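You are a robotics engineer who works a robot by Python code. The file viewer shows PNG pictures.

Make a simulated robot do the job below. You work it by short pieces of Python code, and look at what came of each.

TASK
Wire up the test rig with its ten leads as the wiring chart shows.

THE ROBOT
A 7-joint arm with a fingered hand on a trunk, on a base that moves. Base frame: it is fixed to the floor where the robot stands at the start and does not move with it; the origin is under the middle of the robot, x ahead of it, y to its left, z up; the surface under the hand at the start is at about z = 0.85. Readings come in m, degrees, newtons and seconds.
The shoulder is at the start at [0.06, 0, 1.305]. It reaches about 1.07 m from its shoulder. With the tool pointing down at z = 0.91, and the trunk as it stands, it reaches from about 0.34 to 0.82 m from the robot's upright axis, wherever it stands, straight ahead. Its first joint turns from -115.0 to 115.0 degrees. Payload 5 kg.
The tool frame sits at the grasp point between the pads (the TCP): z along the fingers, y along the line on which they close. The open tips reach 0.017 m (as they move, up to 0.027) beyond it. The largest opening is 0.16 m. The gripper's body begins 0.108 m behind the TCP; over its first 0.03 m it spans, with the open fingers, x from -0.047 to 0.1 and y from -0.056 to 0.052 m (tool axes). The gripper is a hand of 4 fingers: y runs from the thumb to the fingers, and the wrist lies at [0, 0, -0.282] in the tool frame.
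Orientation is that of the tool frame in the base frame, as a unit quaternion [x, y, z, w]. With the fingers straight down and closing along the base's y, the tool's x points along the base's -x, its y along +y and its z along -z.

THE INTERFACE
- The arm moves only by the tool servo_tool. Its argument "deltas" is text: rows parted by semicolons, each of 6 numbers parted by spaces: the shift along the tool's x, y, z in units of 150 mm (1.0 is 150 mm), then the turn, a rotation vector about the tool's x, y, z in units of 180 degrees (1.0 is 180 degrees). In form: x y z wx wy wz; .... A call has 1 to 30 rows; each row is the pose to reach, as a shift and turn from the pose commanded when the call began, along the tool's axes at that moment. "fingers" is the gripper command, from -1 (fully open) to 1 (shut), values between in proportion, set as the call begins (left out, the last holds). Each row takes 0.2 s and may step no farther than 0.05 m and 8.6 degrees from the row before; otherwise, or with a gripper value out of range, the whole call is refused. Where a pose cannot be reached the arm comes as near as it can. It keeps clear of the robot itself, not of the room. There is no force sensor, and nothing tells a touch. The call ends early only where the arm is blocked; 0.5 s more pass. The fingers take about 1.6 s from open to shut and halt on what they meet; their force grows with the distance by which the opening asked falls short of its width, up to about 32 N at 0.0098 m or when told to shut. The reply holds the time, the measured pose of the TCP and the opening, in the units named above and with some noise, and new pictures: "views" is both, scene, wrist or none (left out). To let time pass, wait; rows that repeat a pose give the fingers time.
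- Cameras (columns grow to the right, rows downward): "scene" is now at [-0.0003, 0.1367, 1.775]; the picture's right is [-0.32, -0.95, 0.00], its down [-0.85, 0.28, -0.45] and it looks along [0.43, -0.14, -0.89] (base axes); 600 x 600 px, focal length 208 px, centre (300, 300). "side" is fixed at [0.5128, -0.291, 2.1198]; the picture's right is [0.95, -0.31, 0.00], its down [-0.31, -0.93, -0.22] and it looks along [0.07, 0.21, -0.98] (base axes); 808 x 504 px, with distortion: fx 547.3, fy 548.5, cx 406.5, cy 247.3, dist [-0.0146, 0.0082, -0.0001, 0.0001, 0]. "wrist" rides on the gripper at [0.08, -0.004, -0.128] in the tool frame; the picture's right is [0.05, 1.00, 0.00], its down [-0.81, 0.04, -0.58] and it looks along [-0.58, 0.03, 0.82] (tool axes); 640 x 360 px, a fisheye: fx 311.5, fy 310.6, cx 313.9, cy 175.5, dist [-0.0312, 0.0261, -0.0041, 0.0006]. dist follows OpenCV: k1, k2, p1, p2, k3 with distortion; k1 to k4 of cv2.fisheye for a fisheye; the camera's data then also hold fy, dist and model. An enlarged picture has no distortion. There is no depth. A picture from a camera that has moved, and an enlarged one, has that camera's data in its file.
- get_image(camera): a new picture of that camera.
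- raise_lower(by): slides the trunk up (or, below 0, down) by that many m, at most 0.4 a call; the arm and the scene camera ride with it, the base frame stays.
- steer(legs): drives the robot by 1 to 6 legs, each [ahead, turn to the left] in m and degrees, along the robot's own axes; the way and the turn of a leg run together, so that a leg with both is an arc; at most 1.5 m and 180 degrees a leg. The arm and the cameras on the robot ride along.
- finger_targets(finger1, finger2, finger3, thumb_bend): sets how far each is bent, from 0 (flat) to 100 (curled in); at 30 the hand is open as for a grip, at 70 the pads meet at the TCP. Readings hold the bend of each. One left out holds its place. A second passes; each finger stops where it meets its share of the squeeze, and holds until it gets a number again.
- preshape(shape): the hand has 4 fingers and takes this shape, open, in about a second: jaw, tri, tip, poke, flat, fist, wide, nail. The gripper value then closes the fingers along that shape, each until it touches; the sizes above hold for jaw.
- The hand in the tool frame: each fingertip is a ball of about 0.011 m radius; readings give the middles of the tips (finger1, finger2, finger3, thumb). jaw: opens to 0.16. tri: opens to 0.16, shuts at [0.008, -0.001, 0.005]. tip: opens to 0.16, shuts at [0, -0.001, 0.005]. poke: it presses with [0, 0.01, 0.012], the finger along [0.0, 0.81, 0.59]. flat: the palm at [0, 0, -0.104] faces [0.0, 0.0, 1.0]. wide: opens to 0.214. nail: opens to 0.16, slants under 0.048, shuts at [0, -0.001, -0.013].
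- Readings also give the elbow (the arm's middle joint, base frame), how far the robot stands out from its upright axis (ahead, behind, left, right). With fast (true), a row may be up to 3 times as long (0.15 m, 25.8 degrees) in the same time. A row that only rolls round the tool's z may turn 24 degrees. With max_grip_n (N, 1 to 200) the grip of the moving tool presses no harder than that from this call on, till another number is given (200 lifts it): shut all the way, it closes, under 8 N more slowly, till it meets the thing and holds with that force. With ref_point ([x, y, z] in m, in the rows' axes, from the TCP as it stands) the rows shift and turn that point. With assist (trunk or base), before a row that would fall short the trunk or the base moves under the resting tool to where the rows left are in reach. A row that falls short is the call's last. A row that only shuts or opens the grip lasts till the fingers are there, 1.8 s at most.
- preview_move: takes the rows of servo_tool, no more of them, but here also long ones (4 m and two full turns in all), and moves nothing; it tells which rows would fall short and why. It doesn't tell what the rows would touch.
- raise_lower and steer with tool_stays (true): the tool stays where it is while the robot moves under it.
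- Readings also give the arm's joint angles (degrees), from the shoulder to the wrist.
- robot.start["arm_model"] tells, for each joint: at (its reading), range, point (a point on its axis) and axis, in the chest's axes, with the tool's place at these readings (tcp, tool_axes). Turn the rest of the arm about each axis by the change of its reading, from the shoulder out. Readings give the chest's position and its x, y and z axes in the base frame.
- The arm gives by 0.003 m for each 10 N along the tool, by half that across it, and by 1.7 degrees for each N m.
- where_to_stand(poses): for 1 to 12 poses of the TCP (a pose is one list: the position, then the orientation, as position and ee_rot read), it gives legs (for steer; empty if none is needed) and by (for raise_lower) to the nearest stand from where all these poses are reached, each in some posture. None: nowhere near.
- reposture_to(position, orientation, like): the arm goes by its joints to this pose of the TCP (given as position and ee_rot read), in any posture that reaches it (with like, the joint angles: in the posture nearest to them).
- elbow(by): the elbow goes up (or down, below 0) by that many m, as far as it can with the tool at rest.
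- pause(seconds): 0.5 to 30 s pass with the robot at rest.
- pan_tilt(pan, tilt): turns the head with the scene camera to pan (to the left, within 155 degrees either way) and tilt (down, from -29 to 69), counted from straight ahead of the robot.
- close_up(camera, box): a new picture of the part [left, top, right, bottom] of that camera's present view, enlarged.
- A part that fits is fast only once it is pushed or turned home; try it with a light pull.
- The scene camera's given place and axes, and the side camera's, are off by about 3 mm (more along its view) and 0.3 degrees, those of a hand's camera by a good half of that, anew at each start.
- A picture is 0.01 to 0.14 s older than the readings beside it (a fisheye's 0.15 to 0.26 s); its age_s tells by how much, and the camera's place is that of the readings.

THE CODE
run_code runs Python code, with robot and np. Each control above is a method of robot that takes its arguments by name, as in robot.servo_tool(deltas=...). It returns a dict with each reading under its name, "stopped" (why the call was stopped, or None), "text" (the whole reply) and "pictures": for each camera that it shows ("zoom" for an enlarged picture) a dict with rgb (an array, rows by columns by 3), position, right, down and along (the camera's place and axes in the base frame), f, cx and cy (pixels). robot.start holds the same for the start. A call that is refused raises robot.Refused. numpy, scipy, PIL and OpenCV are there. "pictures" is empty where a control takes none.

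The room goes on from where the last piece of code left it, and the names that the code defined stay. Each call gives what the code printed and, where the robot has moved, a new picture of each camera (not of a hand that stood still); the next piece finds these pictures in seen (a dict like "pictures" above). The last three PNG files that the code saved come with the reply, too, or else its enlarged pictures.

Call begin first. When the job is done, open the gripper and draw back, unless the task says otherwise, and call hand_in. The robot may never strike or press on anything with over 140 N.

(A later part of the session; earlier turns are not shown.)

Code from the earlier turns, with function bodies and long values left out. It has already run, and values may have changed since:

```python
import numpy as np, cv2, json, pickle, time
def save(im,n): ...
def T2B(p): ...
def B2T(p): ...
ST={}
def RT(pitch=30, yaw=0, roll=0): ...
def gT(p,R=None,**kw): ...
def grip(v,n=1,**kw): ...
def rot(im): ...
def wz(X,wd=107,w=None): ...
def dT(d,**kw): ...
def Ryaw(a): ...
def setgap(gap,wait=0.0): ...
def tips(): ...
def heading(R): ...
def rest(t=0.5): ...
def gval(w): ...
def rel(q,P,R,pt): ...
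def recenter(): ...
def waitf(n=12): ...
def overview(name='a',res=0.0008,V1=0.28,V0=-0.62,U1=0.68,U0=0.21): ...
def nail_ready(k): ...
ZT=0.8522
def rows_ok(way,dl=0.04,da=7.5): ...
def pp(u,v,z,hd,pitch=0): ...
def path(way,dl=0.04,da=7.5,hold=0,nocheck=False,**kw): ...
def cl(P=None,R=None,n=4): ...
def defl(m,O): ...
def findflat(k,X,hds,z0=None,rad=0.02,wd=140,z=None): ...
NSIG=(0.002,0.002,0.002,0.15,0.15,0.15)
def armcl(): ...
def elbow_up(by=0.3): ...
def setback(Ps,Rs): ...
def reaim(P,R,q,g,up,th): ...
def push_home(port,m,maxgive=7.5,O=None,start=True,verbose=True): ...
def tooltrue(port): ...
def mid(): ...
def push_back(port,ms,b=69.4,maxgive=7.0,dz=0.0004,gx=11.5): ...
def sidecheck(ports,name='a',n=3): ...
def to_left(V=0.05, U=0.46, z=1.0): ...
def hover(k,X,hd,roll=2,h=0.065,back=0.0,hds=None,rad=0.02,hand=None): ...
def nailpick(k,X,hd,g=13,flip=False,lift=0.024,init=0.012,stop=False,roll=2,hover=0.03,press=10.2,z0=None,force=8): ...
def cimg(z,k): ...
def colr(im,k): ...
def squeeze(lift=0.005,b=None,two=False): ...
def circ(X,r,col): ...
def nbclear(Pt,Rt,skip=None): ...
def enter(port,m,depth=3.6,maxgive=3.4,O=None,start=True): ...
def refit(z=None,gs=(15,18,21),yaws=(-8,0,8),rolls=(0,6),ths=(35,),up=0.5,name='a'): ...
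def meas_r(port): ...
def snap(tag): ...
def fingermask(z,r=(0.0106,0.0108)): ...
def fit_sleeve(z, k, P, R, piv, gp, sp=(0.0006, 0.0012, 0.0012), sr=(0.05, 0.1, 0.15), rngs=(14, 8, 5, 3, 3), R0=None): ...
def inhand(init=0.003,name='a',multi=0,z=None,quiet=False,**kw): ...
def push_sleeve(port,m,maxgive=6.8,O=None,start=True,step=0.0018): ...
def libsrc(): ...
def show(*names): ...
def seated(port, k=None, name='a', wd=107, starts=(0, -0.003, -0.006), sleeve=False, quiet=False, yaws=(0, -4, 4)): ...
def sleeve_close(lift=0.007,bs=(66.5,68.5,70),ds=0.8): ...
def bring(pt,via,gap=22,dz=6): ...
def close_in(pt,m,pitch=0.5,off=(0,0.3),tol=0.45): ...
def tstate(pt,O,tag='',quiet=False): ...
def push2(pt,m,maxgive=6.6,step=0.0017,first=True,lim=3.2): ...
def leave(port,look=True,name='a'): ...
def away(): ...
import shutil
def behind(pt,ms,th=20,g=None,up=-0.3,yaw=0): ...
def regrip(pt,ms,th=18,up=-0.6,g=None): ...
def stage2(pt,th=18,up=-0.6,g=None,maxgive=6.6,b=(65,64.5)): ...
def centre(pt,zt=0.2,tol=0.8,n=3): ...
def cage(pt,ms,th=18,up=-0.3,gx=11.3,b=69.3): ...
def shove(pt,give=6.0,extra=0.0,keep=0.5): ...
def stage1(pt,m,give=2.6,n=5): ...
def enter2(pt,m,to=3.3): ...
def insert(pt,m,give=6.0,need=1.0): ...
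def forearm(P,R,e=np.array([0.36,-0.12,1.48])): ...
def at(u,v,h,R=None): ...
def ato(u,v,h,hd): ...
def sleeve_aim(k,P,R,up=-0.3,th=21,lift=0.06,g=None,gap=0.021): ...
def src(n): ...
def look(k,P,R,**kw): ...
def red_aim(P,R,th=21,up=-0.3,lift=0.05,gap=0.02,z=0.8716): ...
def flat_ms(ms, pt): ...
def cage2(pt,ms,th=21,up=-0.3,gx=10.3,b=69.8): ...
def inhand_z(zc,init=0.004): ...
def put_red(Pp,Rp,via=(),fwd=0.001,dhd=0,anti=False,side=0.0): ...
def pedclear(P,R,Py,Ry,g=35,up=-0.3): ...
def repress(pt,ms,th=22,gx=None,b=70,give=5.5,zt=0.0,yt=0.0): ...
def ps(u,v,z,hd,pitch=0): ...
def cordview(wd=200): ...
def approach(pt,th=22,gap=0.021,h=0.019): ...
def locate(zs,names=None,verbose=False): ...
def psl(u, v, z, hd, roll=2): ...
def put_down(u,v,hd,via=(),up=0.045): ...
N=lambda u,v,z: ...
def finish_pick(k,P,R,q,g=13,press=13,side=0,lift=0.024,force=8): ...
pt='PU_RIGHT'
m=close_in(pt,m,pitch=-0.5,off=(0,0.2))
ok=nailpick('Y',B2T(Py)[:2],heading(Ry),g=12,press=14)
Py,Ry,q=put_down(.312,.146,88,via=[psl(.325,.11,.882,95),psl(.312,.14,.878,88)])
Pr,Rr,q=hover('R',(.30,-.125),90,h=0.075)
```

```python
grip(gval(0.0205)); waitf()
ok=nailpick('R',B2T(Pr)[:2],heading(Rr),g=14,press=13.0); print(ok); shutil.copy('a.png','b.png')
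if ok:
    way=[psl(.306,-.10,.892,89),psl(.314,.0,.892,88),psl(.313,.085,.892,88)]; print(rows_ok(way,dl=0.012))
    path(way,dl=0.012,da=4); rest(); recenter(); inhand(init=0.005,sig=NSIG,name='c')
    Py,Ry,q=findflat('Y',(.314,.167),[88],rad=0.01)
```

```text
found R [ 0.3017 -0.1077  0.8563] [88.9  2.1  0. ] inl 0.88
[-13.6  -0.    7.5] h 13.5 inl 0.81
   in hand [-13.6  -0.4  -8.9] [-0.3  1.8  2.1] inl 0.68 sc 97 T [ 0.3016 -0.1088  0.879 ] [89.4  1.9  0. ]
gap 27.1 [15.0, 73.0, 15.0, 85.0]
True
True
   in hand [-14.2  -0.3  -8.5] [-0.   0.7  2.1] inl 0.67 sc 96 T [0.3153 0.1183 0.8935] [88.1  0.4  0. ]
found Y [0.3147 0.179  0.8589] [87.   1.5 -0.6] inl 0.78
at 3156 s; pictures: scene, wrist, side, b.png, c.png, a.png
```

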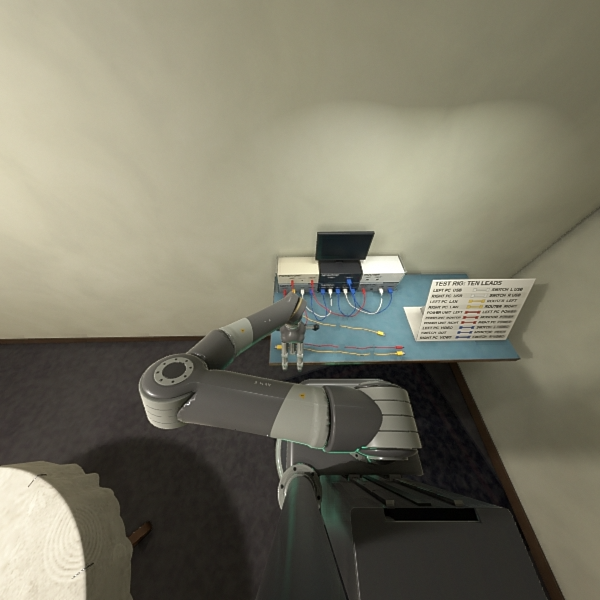

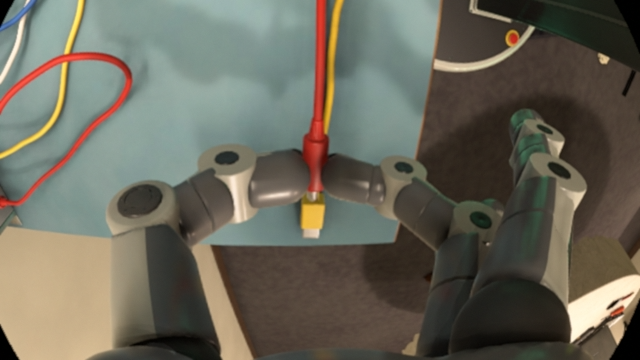

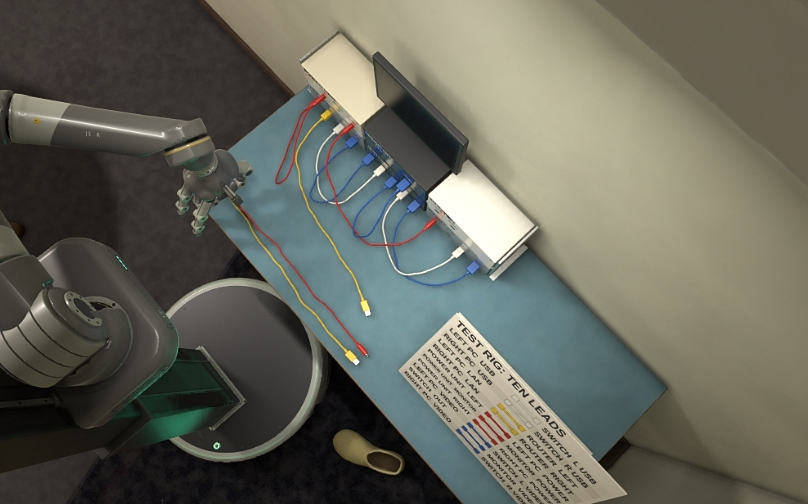

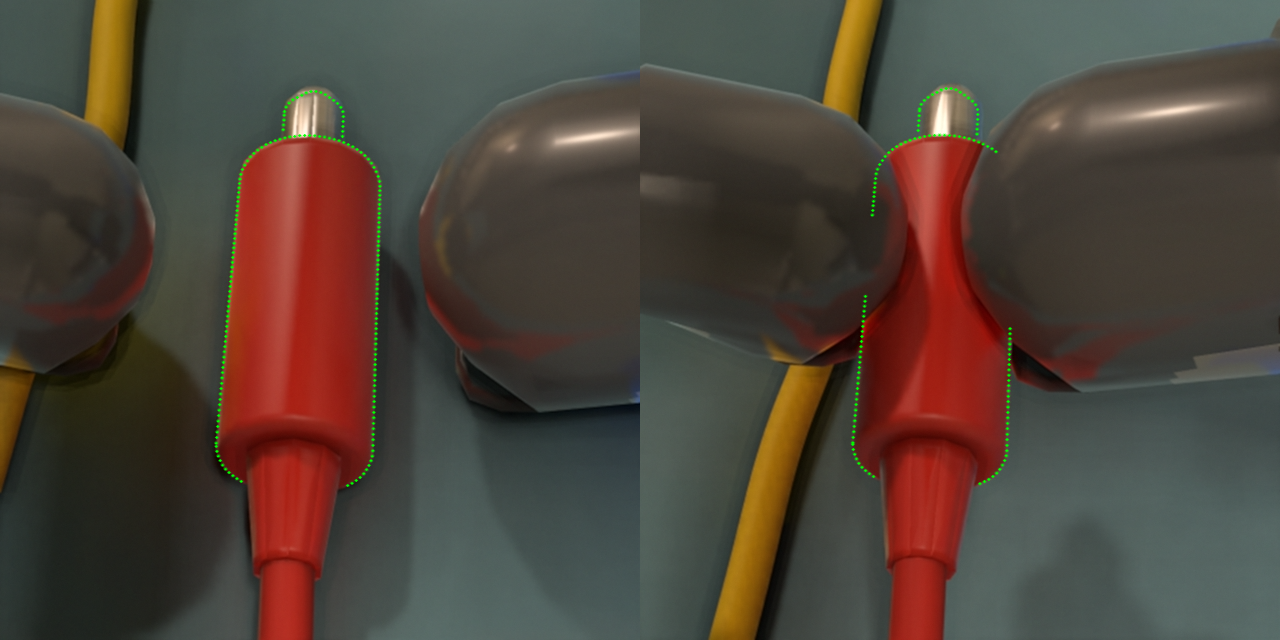

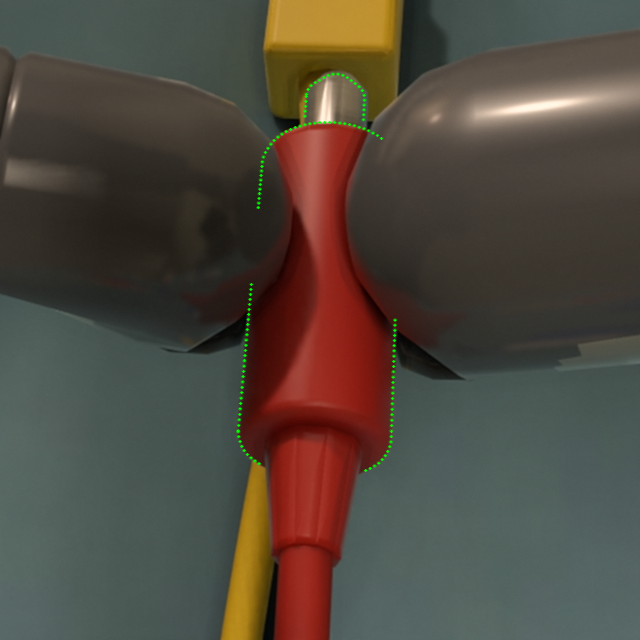

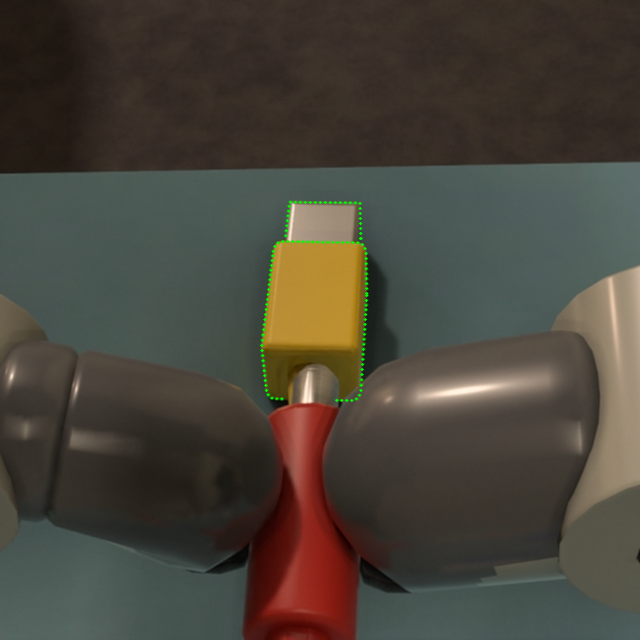

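```python
P,R=put_red(Py,Ry,fwd=0.0005,dhd=1)
```

```text
in hand [-14.2  -0.5  -3.9] shift [ 1.1 -0.  -1.6] T [0.3152 0.1803 0.8781] inl 0.70
  in hand [-14.2  -0.5  -3.7] shift [ 0.8 -0.  -1.3] T [0.3164 0.1809 0.872 ] inl 0.67
  in hand [-14.2  -0.5  -3.9] shift [ 1.1 -0.  -1.7] T [0.314  0.1814 0.8724] inl 0.70
found R [0.3137 0.1815 0.8684] [86.8 -1.4  0.2] inl 0.89
moved [-1.9  0.6 -0.2] -1.2
at 3166 s; pictures: scene, wrist, side, a.png
```

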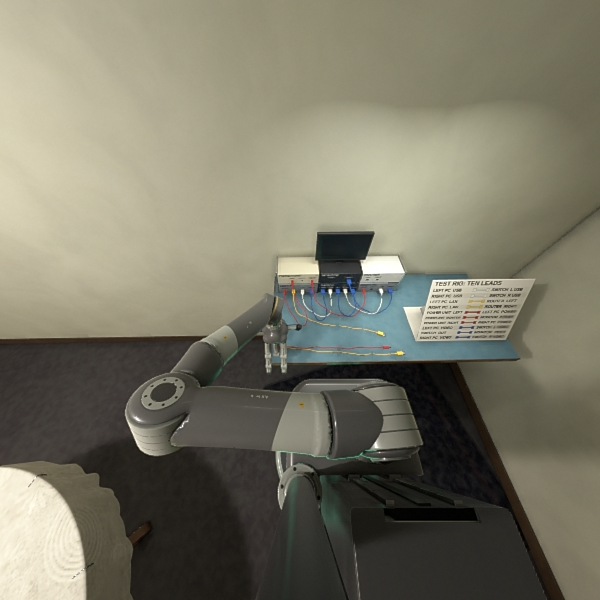

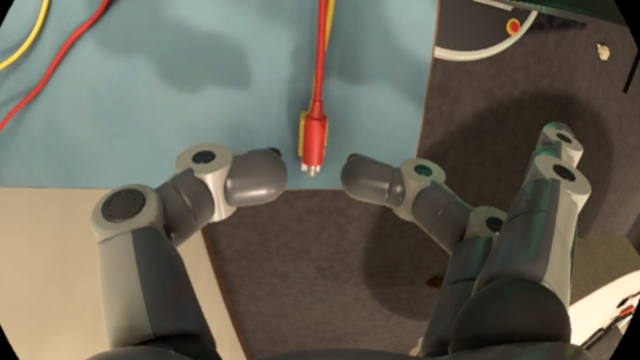

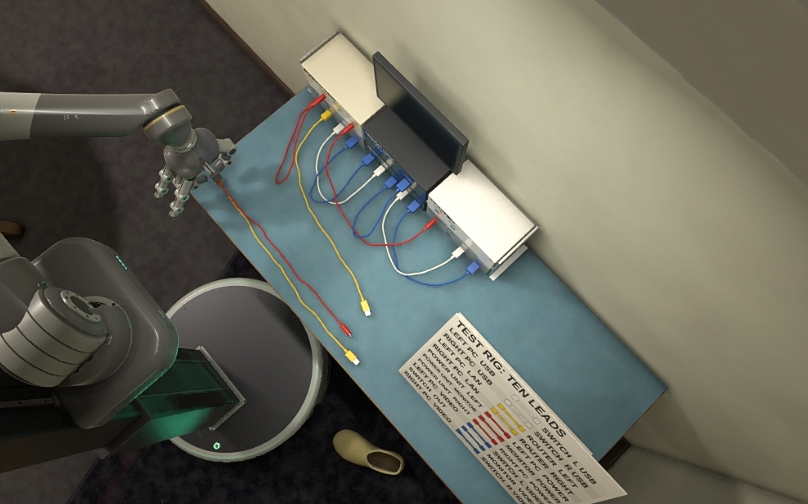

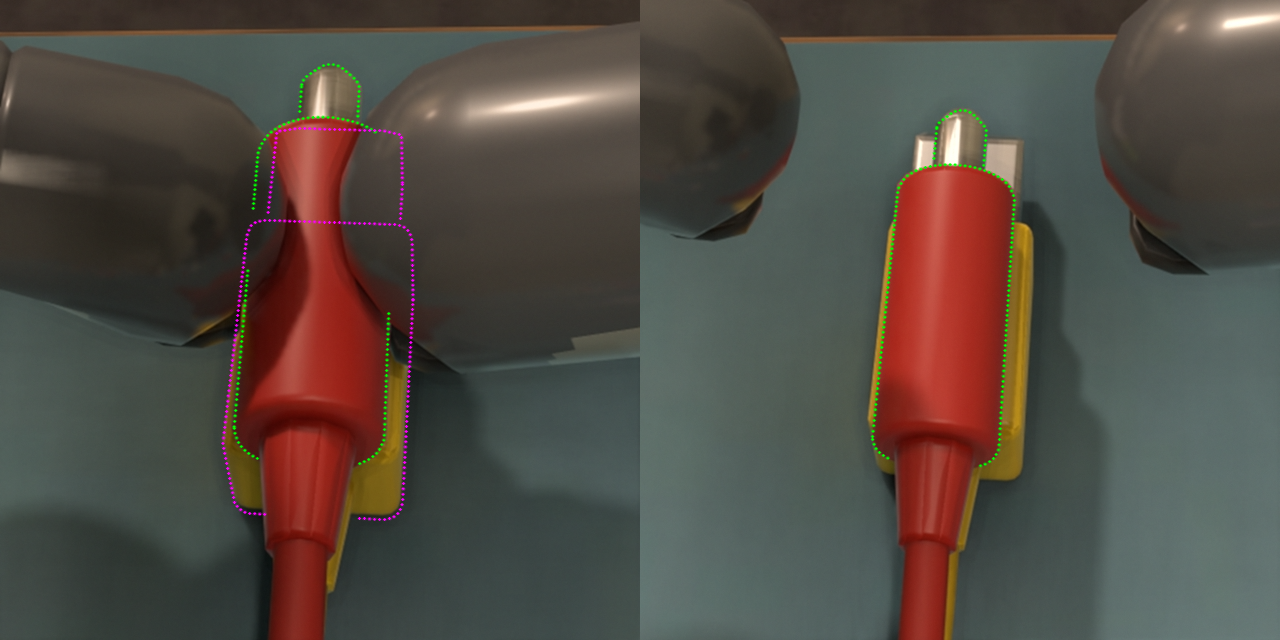

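```python
red_aim(P,R,lift=0.04,th=22,up=-0.2,z=0.8712); print(armcl(),ST['joint angles'])
```

```text
hand [0.0, 65.0, 100.0, 65.0] (array([0.0003, 0.0209, 0.0059]), array([ 0.0003, -0.0231,  0.004 ]))
plug R T [0.3143 0.1818 0.8689] ypr [86.8 -1.7 -0. ] inl 0.99 n 198
    pinned by [-0.1 -3.1  2.7]
plug R T [0.3142 0.1817 0.8709] ypr [86.8 -1.8  0. ] inl 0.99 n 182
    pinned by [-0.  -1.1  0.8]
plug R T [0.3144 0.1804 0.8708] ypr [86.7 -1.4  0. ] inl 0.96 n 166
    pinned by [-0.  -1.2  0.7]
(array([-33.9719,  -0.5857,  -1.3946]), array([ 0.1, 22.5,  0.3])) [(4.3, 'f2', 'table'), (4.8, 'th', 'table'), (46.6, 'f1', 'table')]
plug R T [0.3145 0.1799 0.8706] ypr [86.8 -1.6 -0. ] inl 0.97 n 168
    pinned by [-0.  -1.7  1. ]
(array([-34.8562,   0.3467,   0.029 ]), array([ 0. , 22.3,  0.2])) [-0.8778  0.866   0.671 ]
('elbow', [0.12, 0.28, 1.37], 'chart', 468, 'mon', 323) [-74.7, 73.6, -53.6, 135.0, -36.5, -88.1, -37.4]
at 3181 s; pictures: scene, wrist, side, a.png
```

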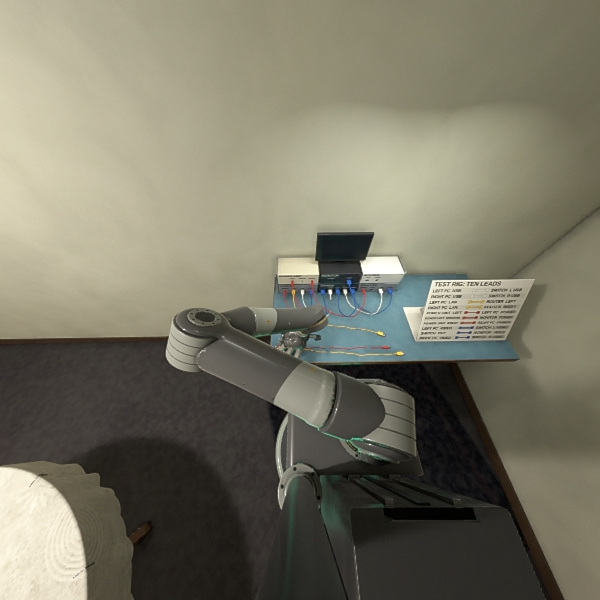

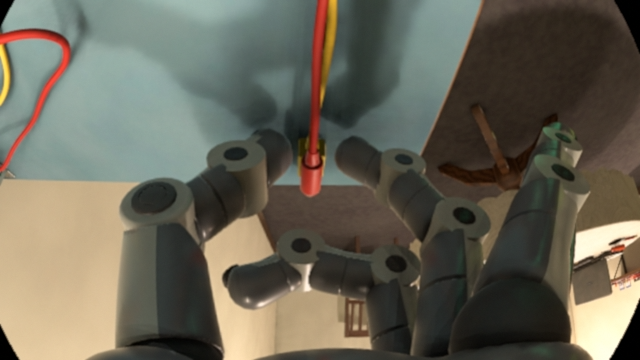

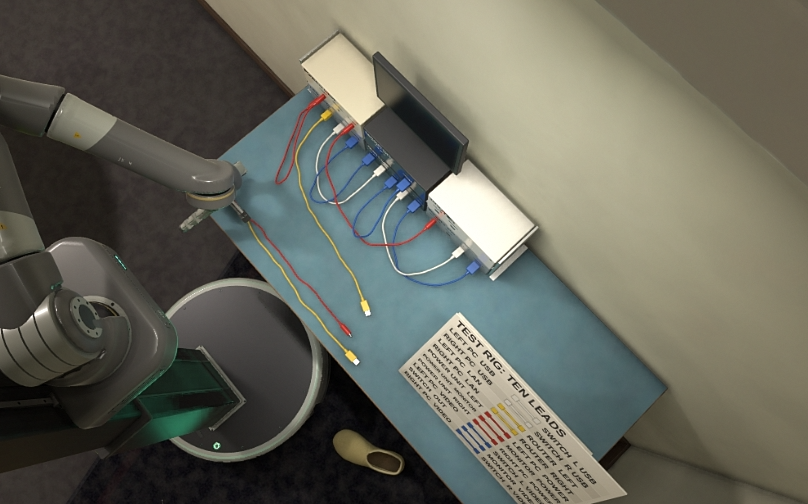

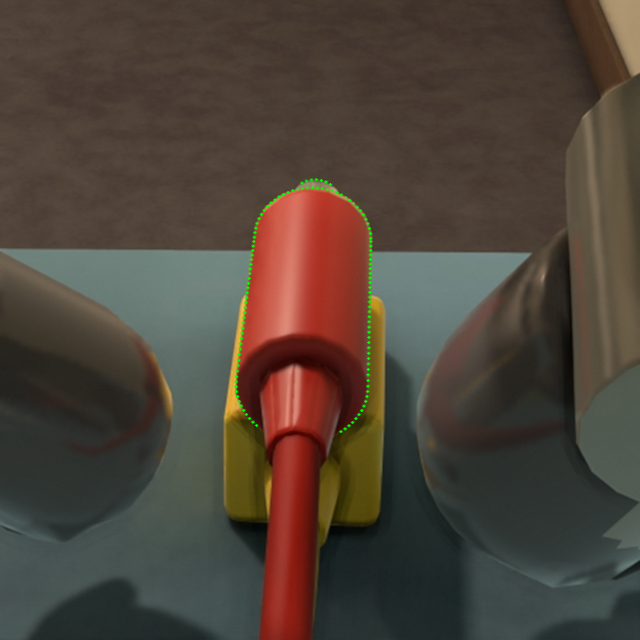

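```python
q=sleeve_close(ds=.7); shutil.copy('a.png','b.png')
a,c=tips()
if q['inl']>0.85 and np.linalg.norm(a-c)<0.026:
    pt='PU_MON'
    m=bring(pt,[pp(.318,.175,.93,87),pp(.37,.11,1.0,65),pp(.46,.07,1.015,30),pp(.55,.062,.985,4)])
```

```text
d 24.1 24.1 [-0.4 11.3  6.8] [ -0.3 -12.7   4.6]
   in hand [-35.5  -0.5   0.2] [ 1.3 22.3  0.3] inl 1.00 sc 157 n 141 T [0.3138 0.1797 0.8795] [85.5 -1.7  0. ]
('elbow', [0.16, 0.25, 1.4], 'chart', 480, 'mon', 186)
PU_MON tip [-21.6   0.2   6.3] sh [-30.6   0.1   6.2] ypr [ 0.6 -0.5  0. ] | hand [-35.6  -0.4   0.2] [ 0.9 21.9  0.3] inl 0.99 n 37 e 1.5
at 3192 s; pictures: scene, wrist, side, b.png, a.png
```

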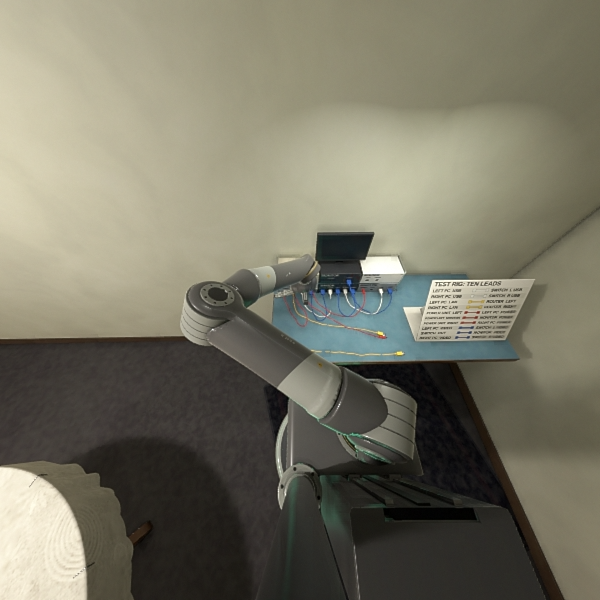

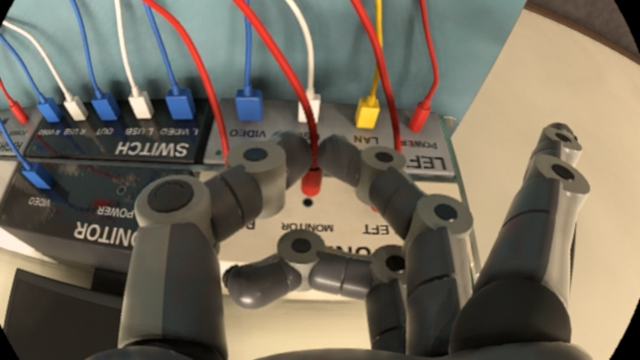

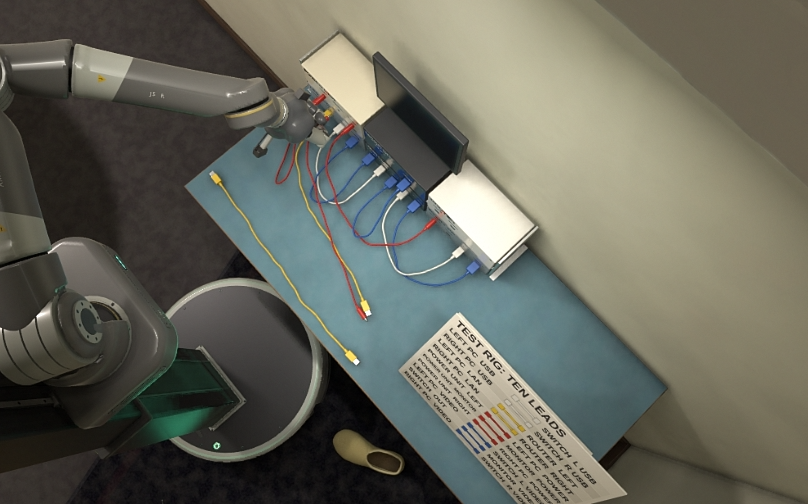

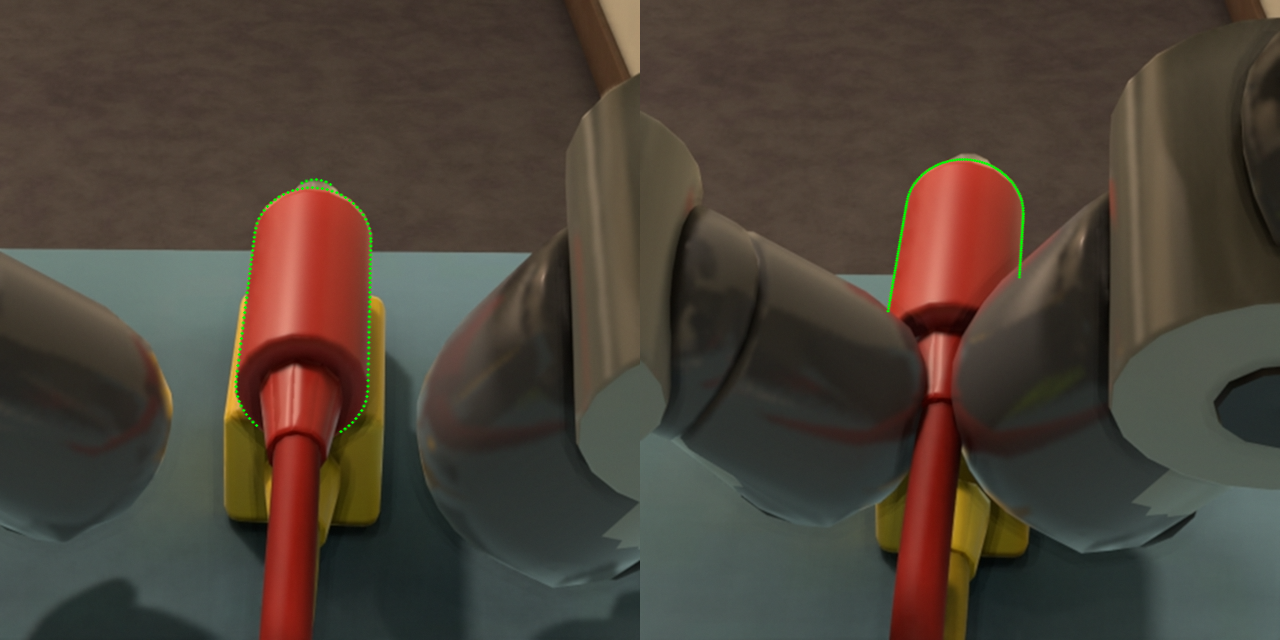

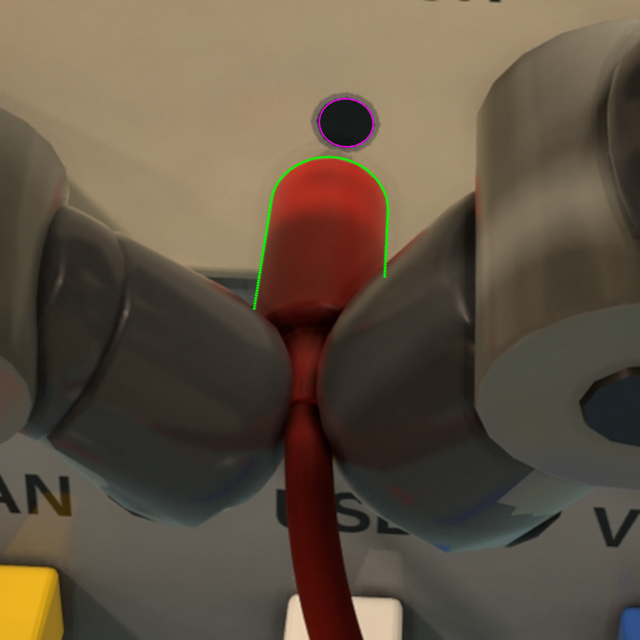

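```python
m=close_in(pt,m,pitch=-0.5,off=(0,0.3)); shutil.copy('a.png','b.png'); print(cl(n=2))
ok=insert(pt,m); print(ok)
```

```text
PU_MON tip [-8.1 -0.8  1.4] sh [-17.1  -0.8   1.3] ypr [ 0.3 -0.3  0. ] | hand [-35.6  -0.3   0.3] [ 0.7 21.7  0.3] inl 0.98 n 34 e 1.7
lineup 8 [[-2.7, 1.0, -0.1], [-2.7, 1.0, -0.1], [-2.7, 0.2, -0.3]] [-0.3 -0.8 -0. ]
[(np.float64(18.2), 'f2', 'PU_LEFT'), (np.float64(20.7), 'th', 'PU_RIGHT'), (np.float64(43.6), 'f3', 'PU_LEFT')]
[(24.4, 'f3', 'rig'), (35.7, 'th', 'rig')]
start pinch [-47.3   0.1  -0.1] mid [-46.7   0.4  -0.6] give [-0.   0.1 -0.2] tips [11.3  6.8] [-12.7   4.6]
entered pinch [-42.3   0.    1.2] mid [-41.8   0.3   0.7] give [-1.  -0.1  1.1] tips [11.3  6.8] [-12.7   4.6]
depth 2.3
before pinch [-42.3   0.    1.2] mid [-41.8   0.3   0.7] give [-1.  -0.1  1.1] tips [11.3  6.8] [-12.7   4.6]
after 12.1 pinch [-36.3   0.8   1.2] mid [-35.9   1.2   0.8] give [-0.6  0.7  1. ] tips [11.3  6.8] [-12.6   4.2]
True
at 3206 s; pictures: scene, wrist, side, b.png, a.png
```

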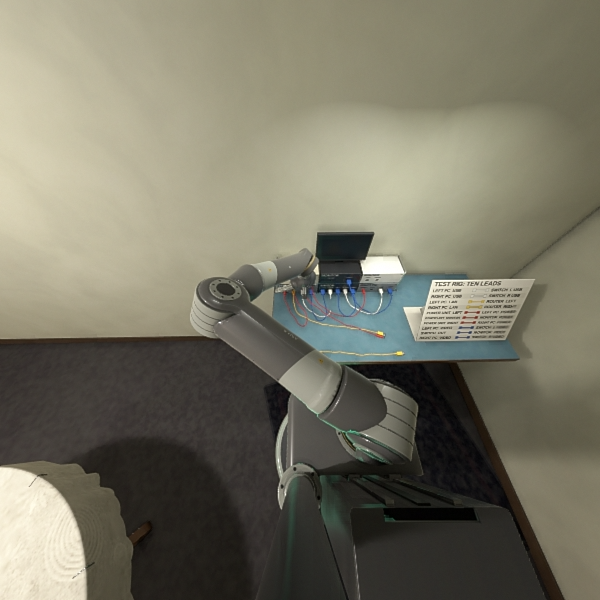

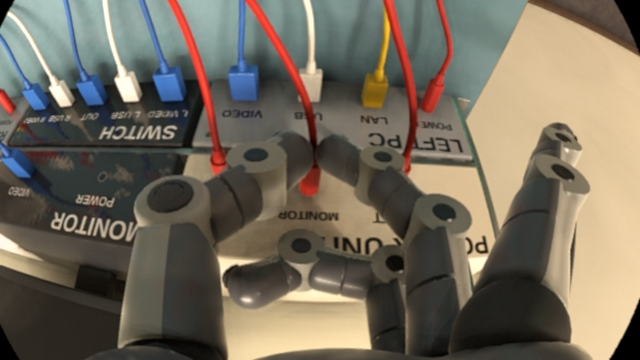

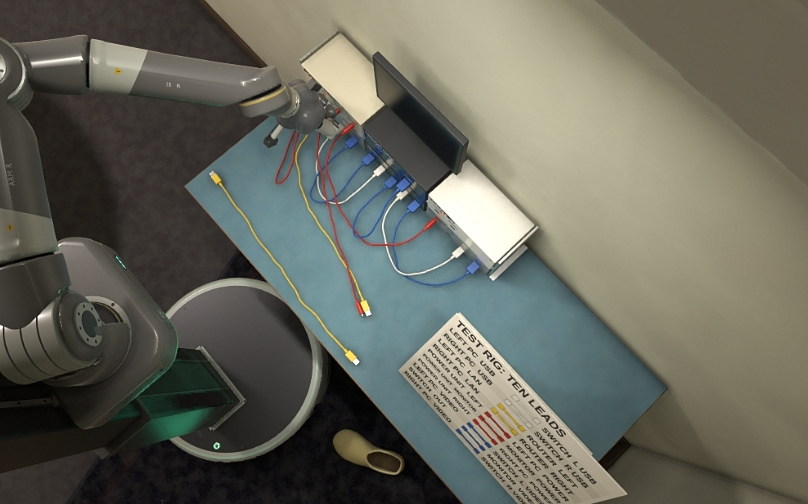

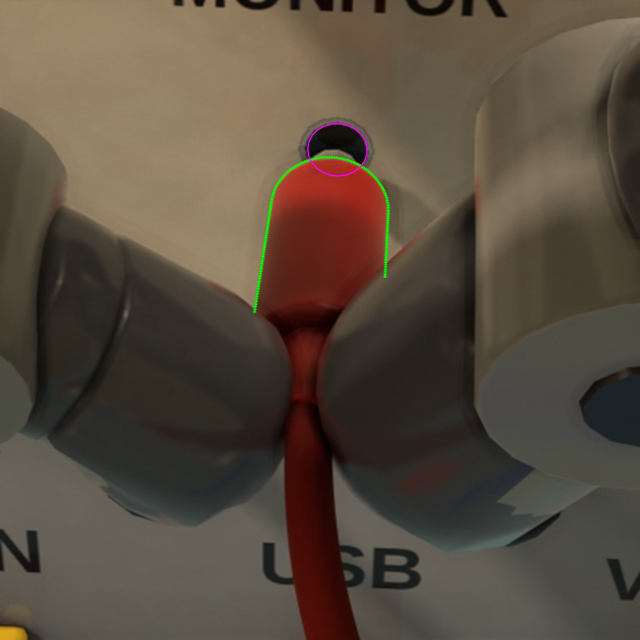

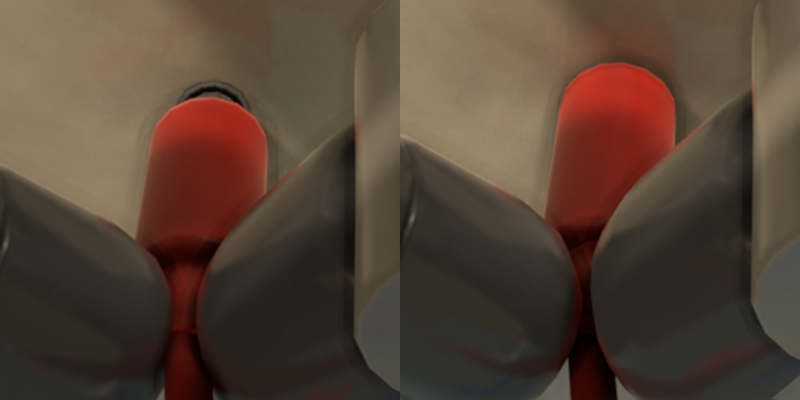

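```python
ms=leave(pt,name='a'); sidecheck(['PU_LEFT','PU_MON','PU_RIGHT'],'c')
```

```text
PU_MON shoulder [ 0.6  0.2 -0.8] [-0.9 -1.9 -0.1] hand [-40.1  -0.4  19.6   1.6  19.9   0.3] inl 0.93
at 3210 s; pictures: scene, wrist, side, a.png, c.png
```

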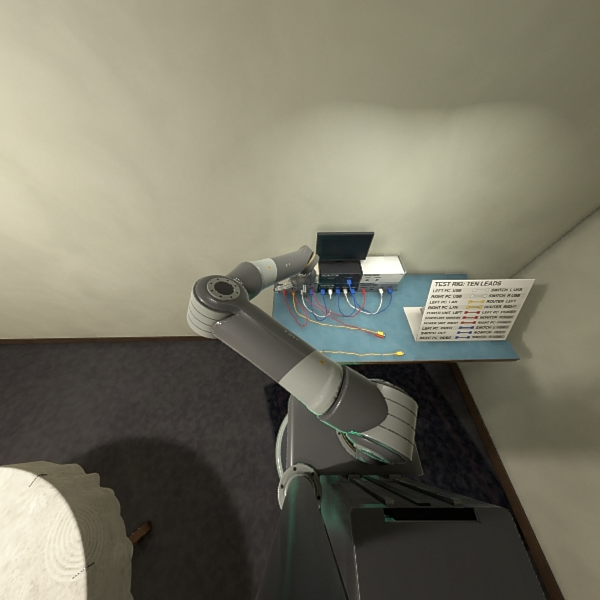

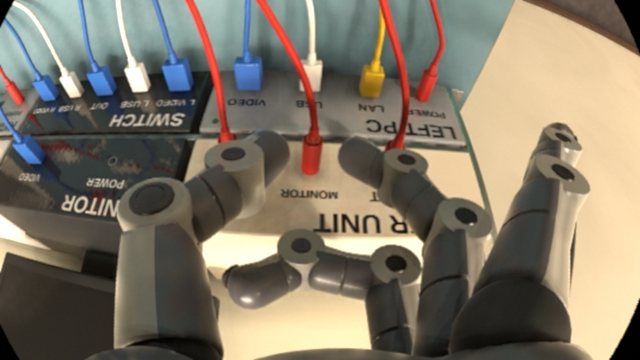

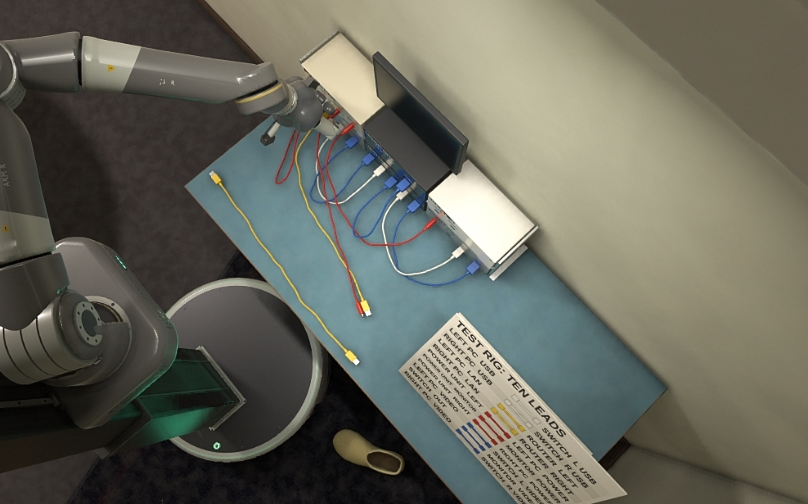

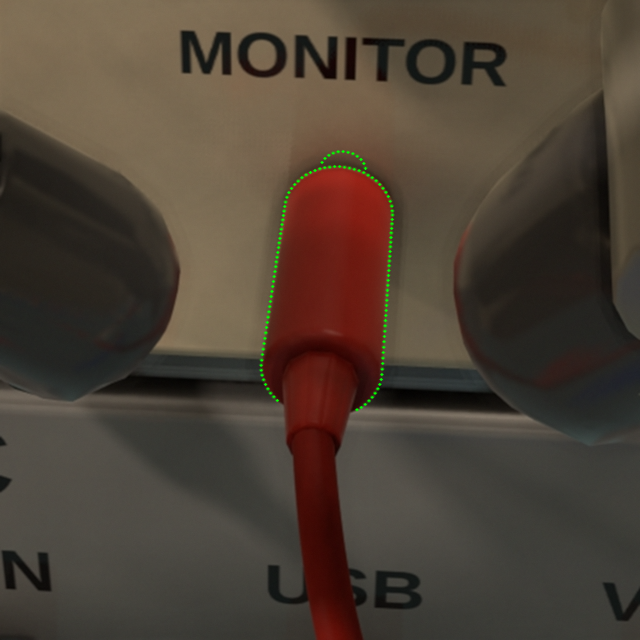

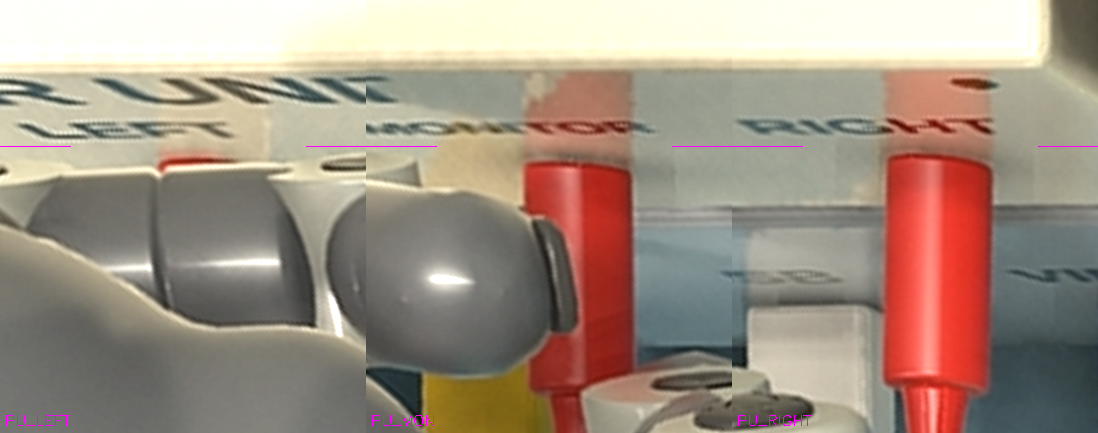

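```python
setgap(0.020,0.5); p,md,gv=repress(pt,ms,gx=9.3,yt=0.0,zt=-0.2)
ms=leave(pt,name='a'); sidecheck(['PU_LEFT','PU_MON','PU_RIGHT'],'c')
```

```text
at [-37.   -0.4   0.2   1.1  19.3   0.2] [ 0.8  0.2 -0.7] [-1.  -2.4  0. ]
caged pinch [-36.3   0.1  -2. ] mid [-36.2   1.   -2.3] give [-0. -0.  0.] tips [11.9  6.7] [-12.2   3.8]
after 6.4 pinch [-35.7  -0.5  -0. ] mid [-35.3   0.5   0.1] give [ 0.   0.3 -0. ] tips [12.3  6.2] [-12.2   3.8]
PU_MON shoulder [ 1.   0.2 -0.5] [-0.2  0.7 -0. ] hand [-38.8  -0.9  16.8   0.3  22.4   0.2] inl 0.92
at 3225 s; pictures: scene, wrist, side, b.png, a.png, c.png
```

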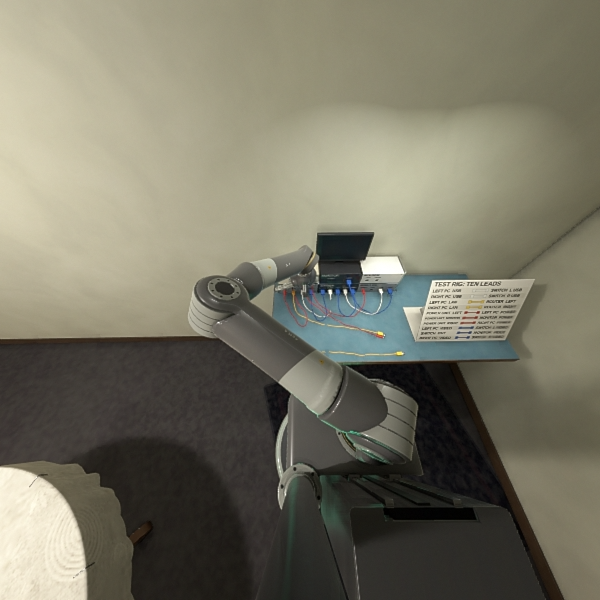

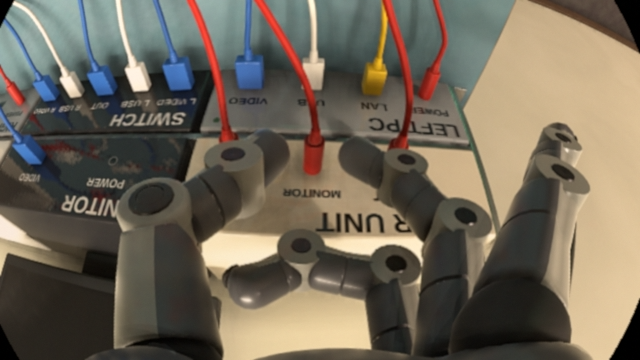

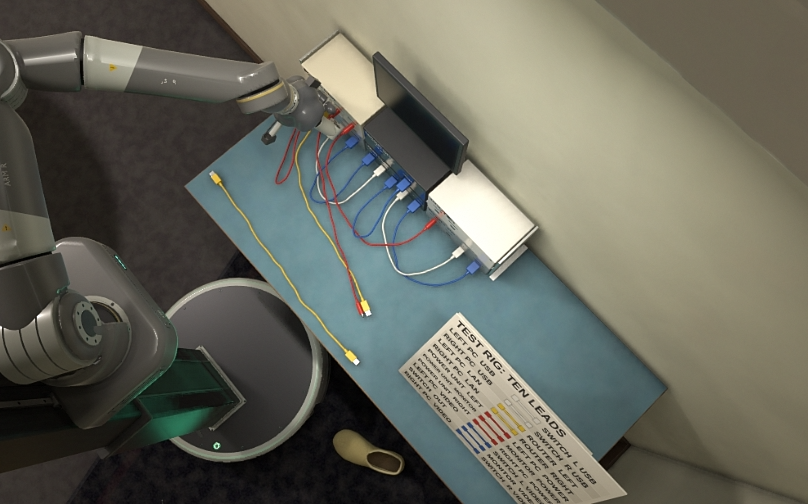

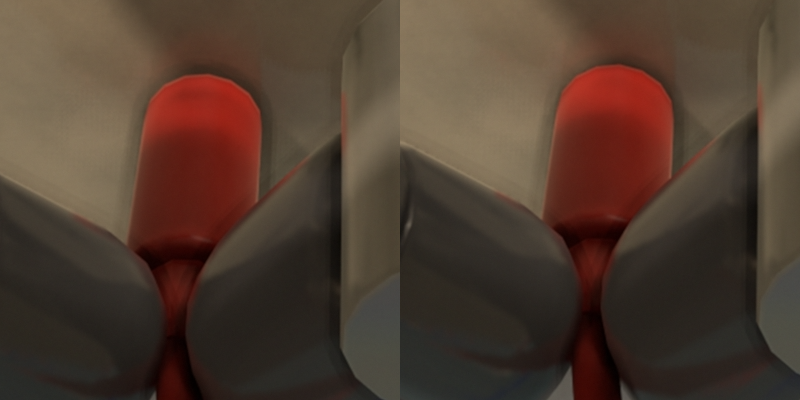

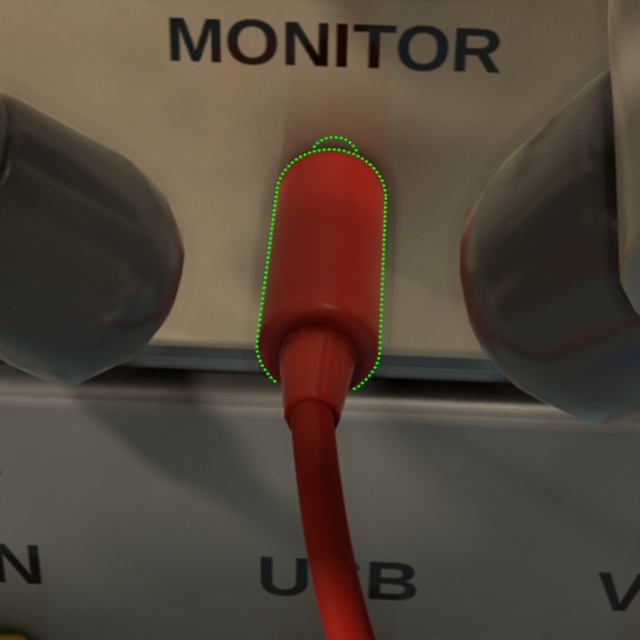

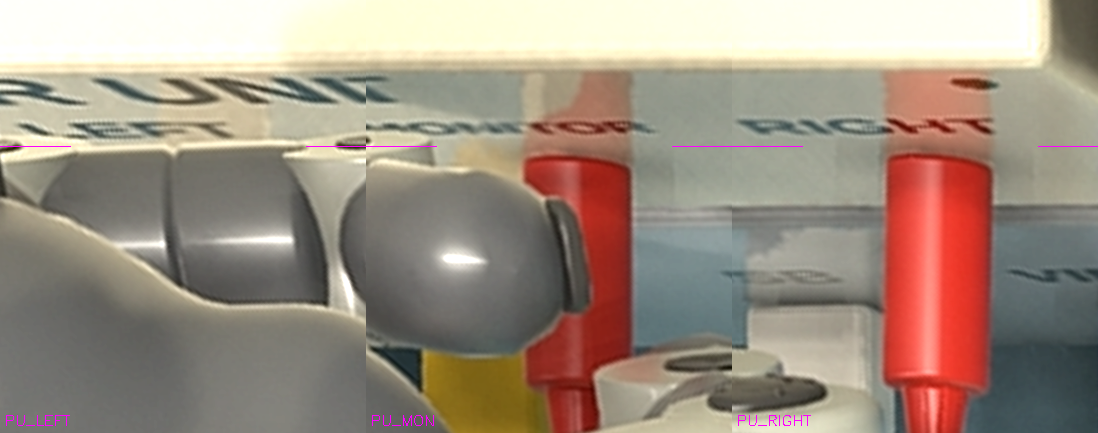

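```python
away(); dT([-0.05,0,0.02]); gT([.46,.15,1.08],RT(20,0)); rest(); overview('b'); elbow_up(.2); nail_ready('Y')
way=[(T2B([.44,-.15,1.05]),RT(10,-30)),(T2B([.40,-.28,1.0]),RT(0,-80))]
print(rows_ok(way)); path(way); rest()
Py,Ry,q=hover('Y',(.374,-.306),-112,back=-0.005); print(armcl())
z=wz(T2B([.37,-.29,ZT+.006]),170); save(rot(z['rgb']),'c')
```

```text
('elbow', [0.09, 0.1, 1.61], 'chart', 614, 'mon', 330) [-67.1, 26.2, -41.1, 122.4, -154.8, -24.0, 110.0]
True
found Y [ 0.3707 -0.3187  0.8587] [-109.3    1.2   -0.2] inl 0.93
('elbow', [0.31, -0.07, 1.49], 'chart', 162, 'mon', 263)
at 3244 s; pictures: scene, wrist, side, b.png, a.png, c.png
```

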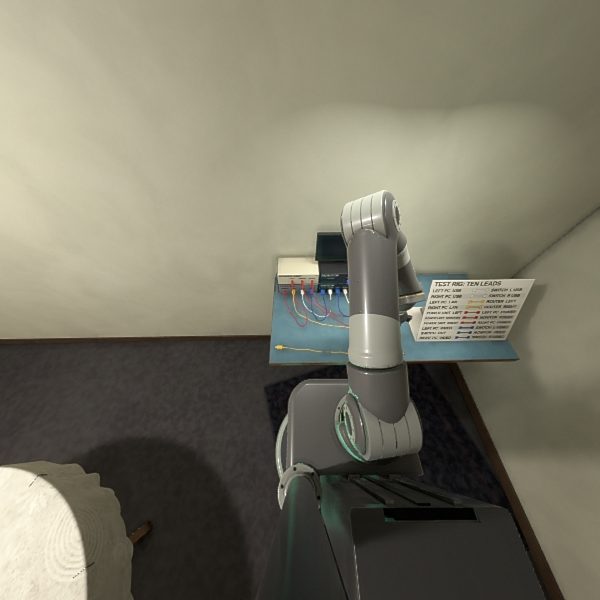

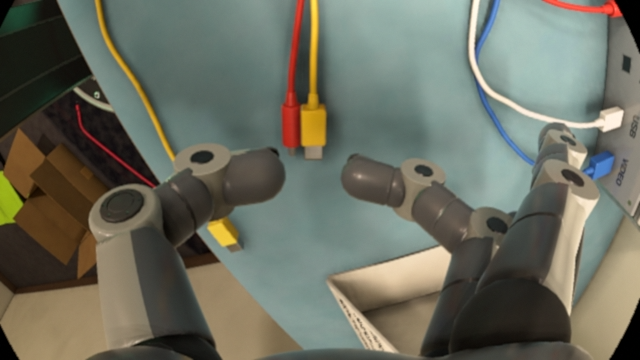

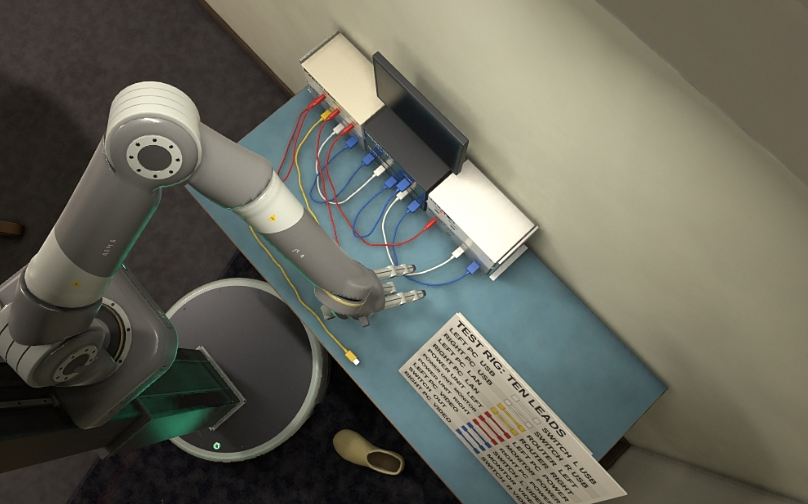

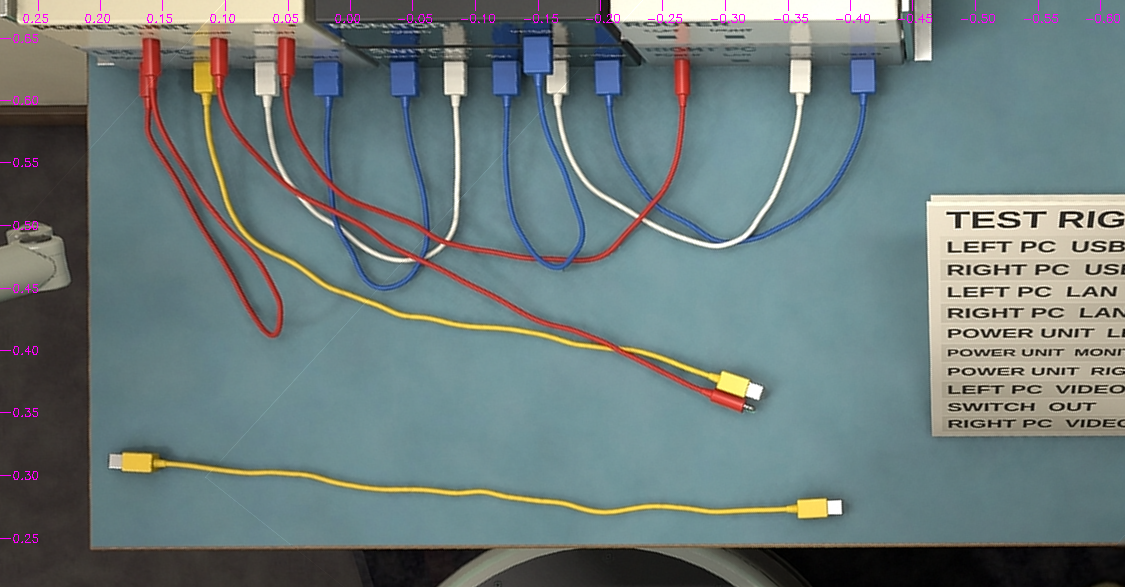

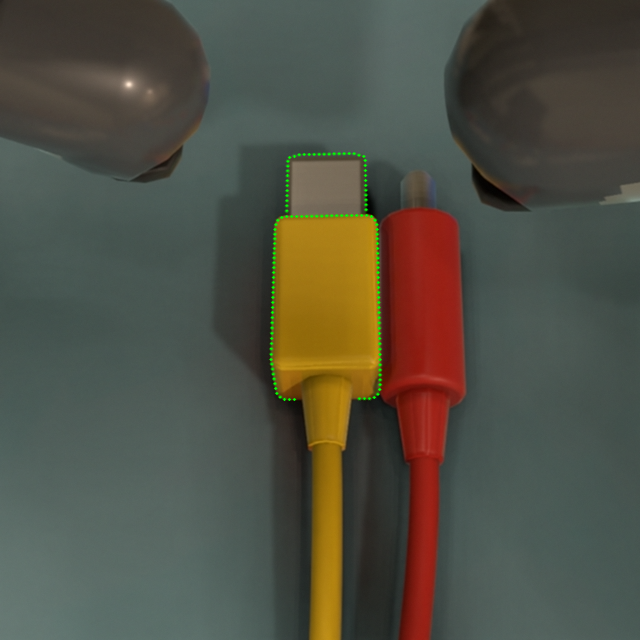

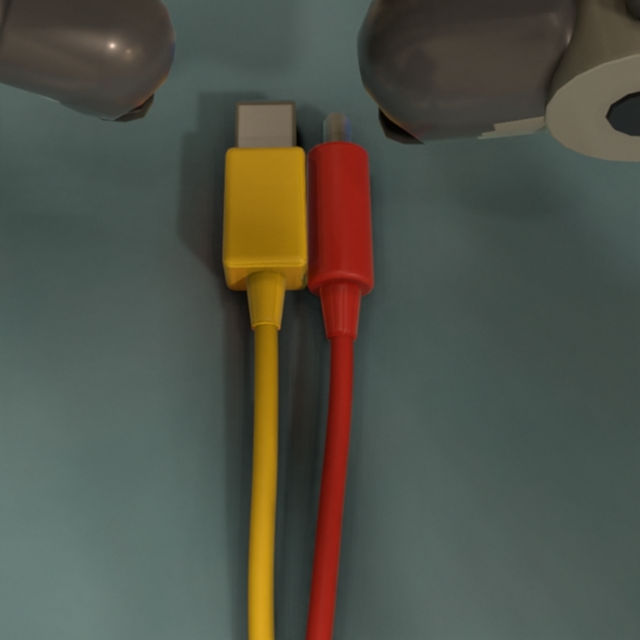

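```python
grip(gval(0.034)); waitf(); a,c=tips(); print(a,c)
hd=heading(Ry); Rh=RT(0,hd,1); Pf,Rf=Py.copy(),Ryaw(hd)
def ball_to(x,y,h,dl=0.012):
    # finger 2's ball to (x,y) in the frame of the yellow plug as first measured, h over the table
    G=Pf+Rf@np.array([x,y,0])/1000; G[2]=ZT+h/1000; path([(G+CORR-Rh@a,Rh)],dl=dl,hold=1); rest()
CORR=np.zeros(3)
ball_to(29,3,45); recenter(); ball_to(29,3,22)
P1,R1,q=look('Y',Py,Ry,flat=True,init=0.004); e=rel(q,P1,R1,a); print(e, e[2]+6.4, cl(n=3))
```

```text
[ 0.0002  0.027  -0.0119] [-0.0002 -0.0287 -0.0137]
plug Y T [ 0.3719 -0.3194  0.8587] ypr [-109.8   -1.     8. ] inl 0.72 n 204
[29.2682  4.4712 17.4444] 23.84442675420199 [(11.4, 'th', 'table'), (11.6, 'f2', 'table'), (16.7, 'f1', 'table')]
at 3248 s; pictures: scene, wrist, side, a.png
```

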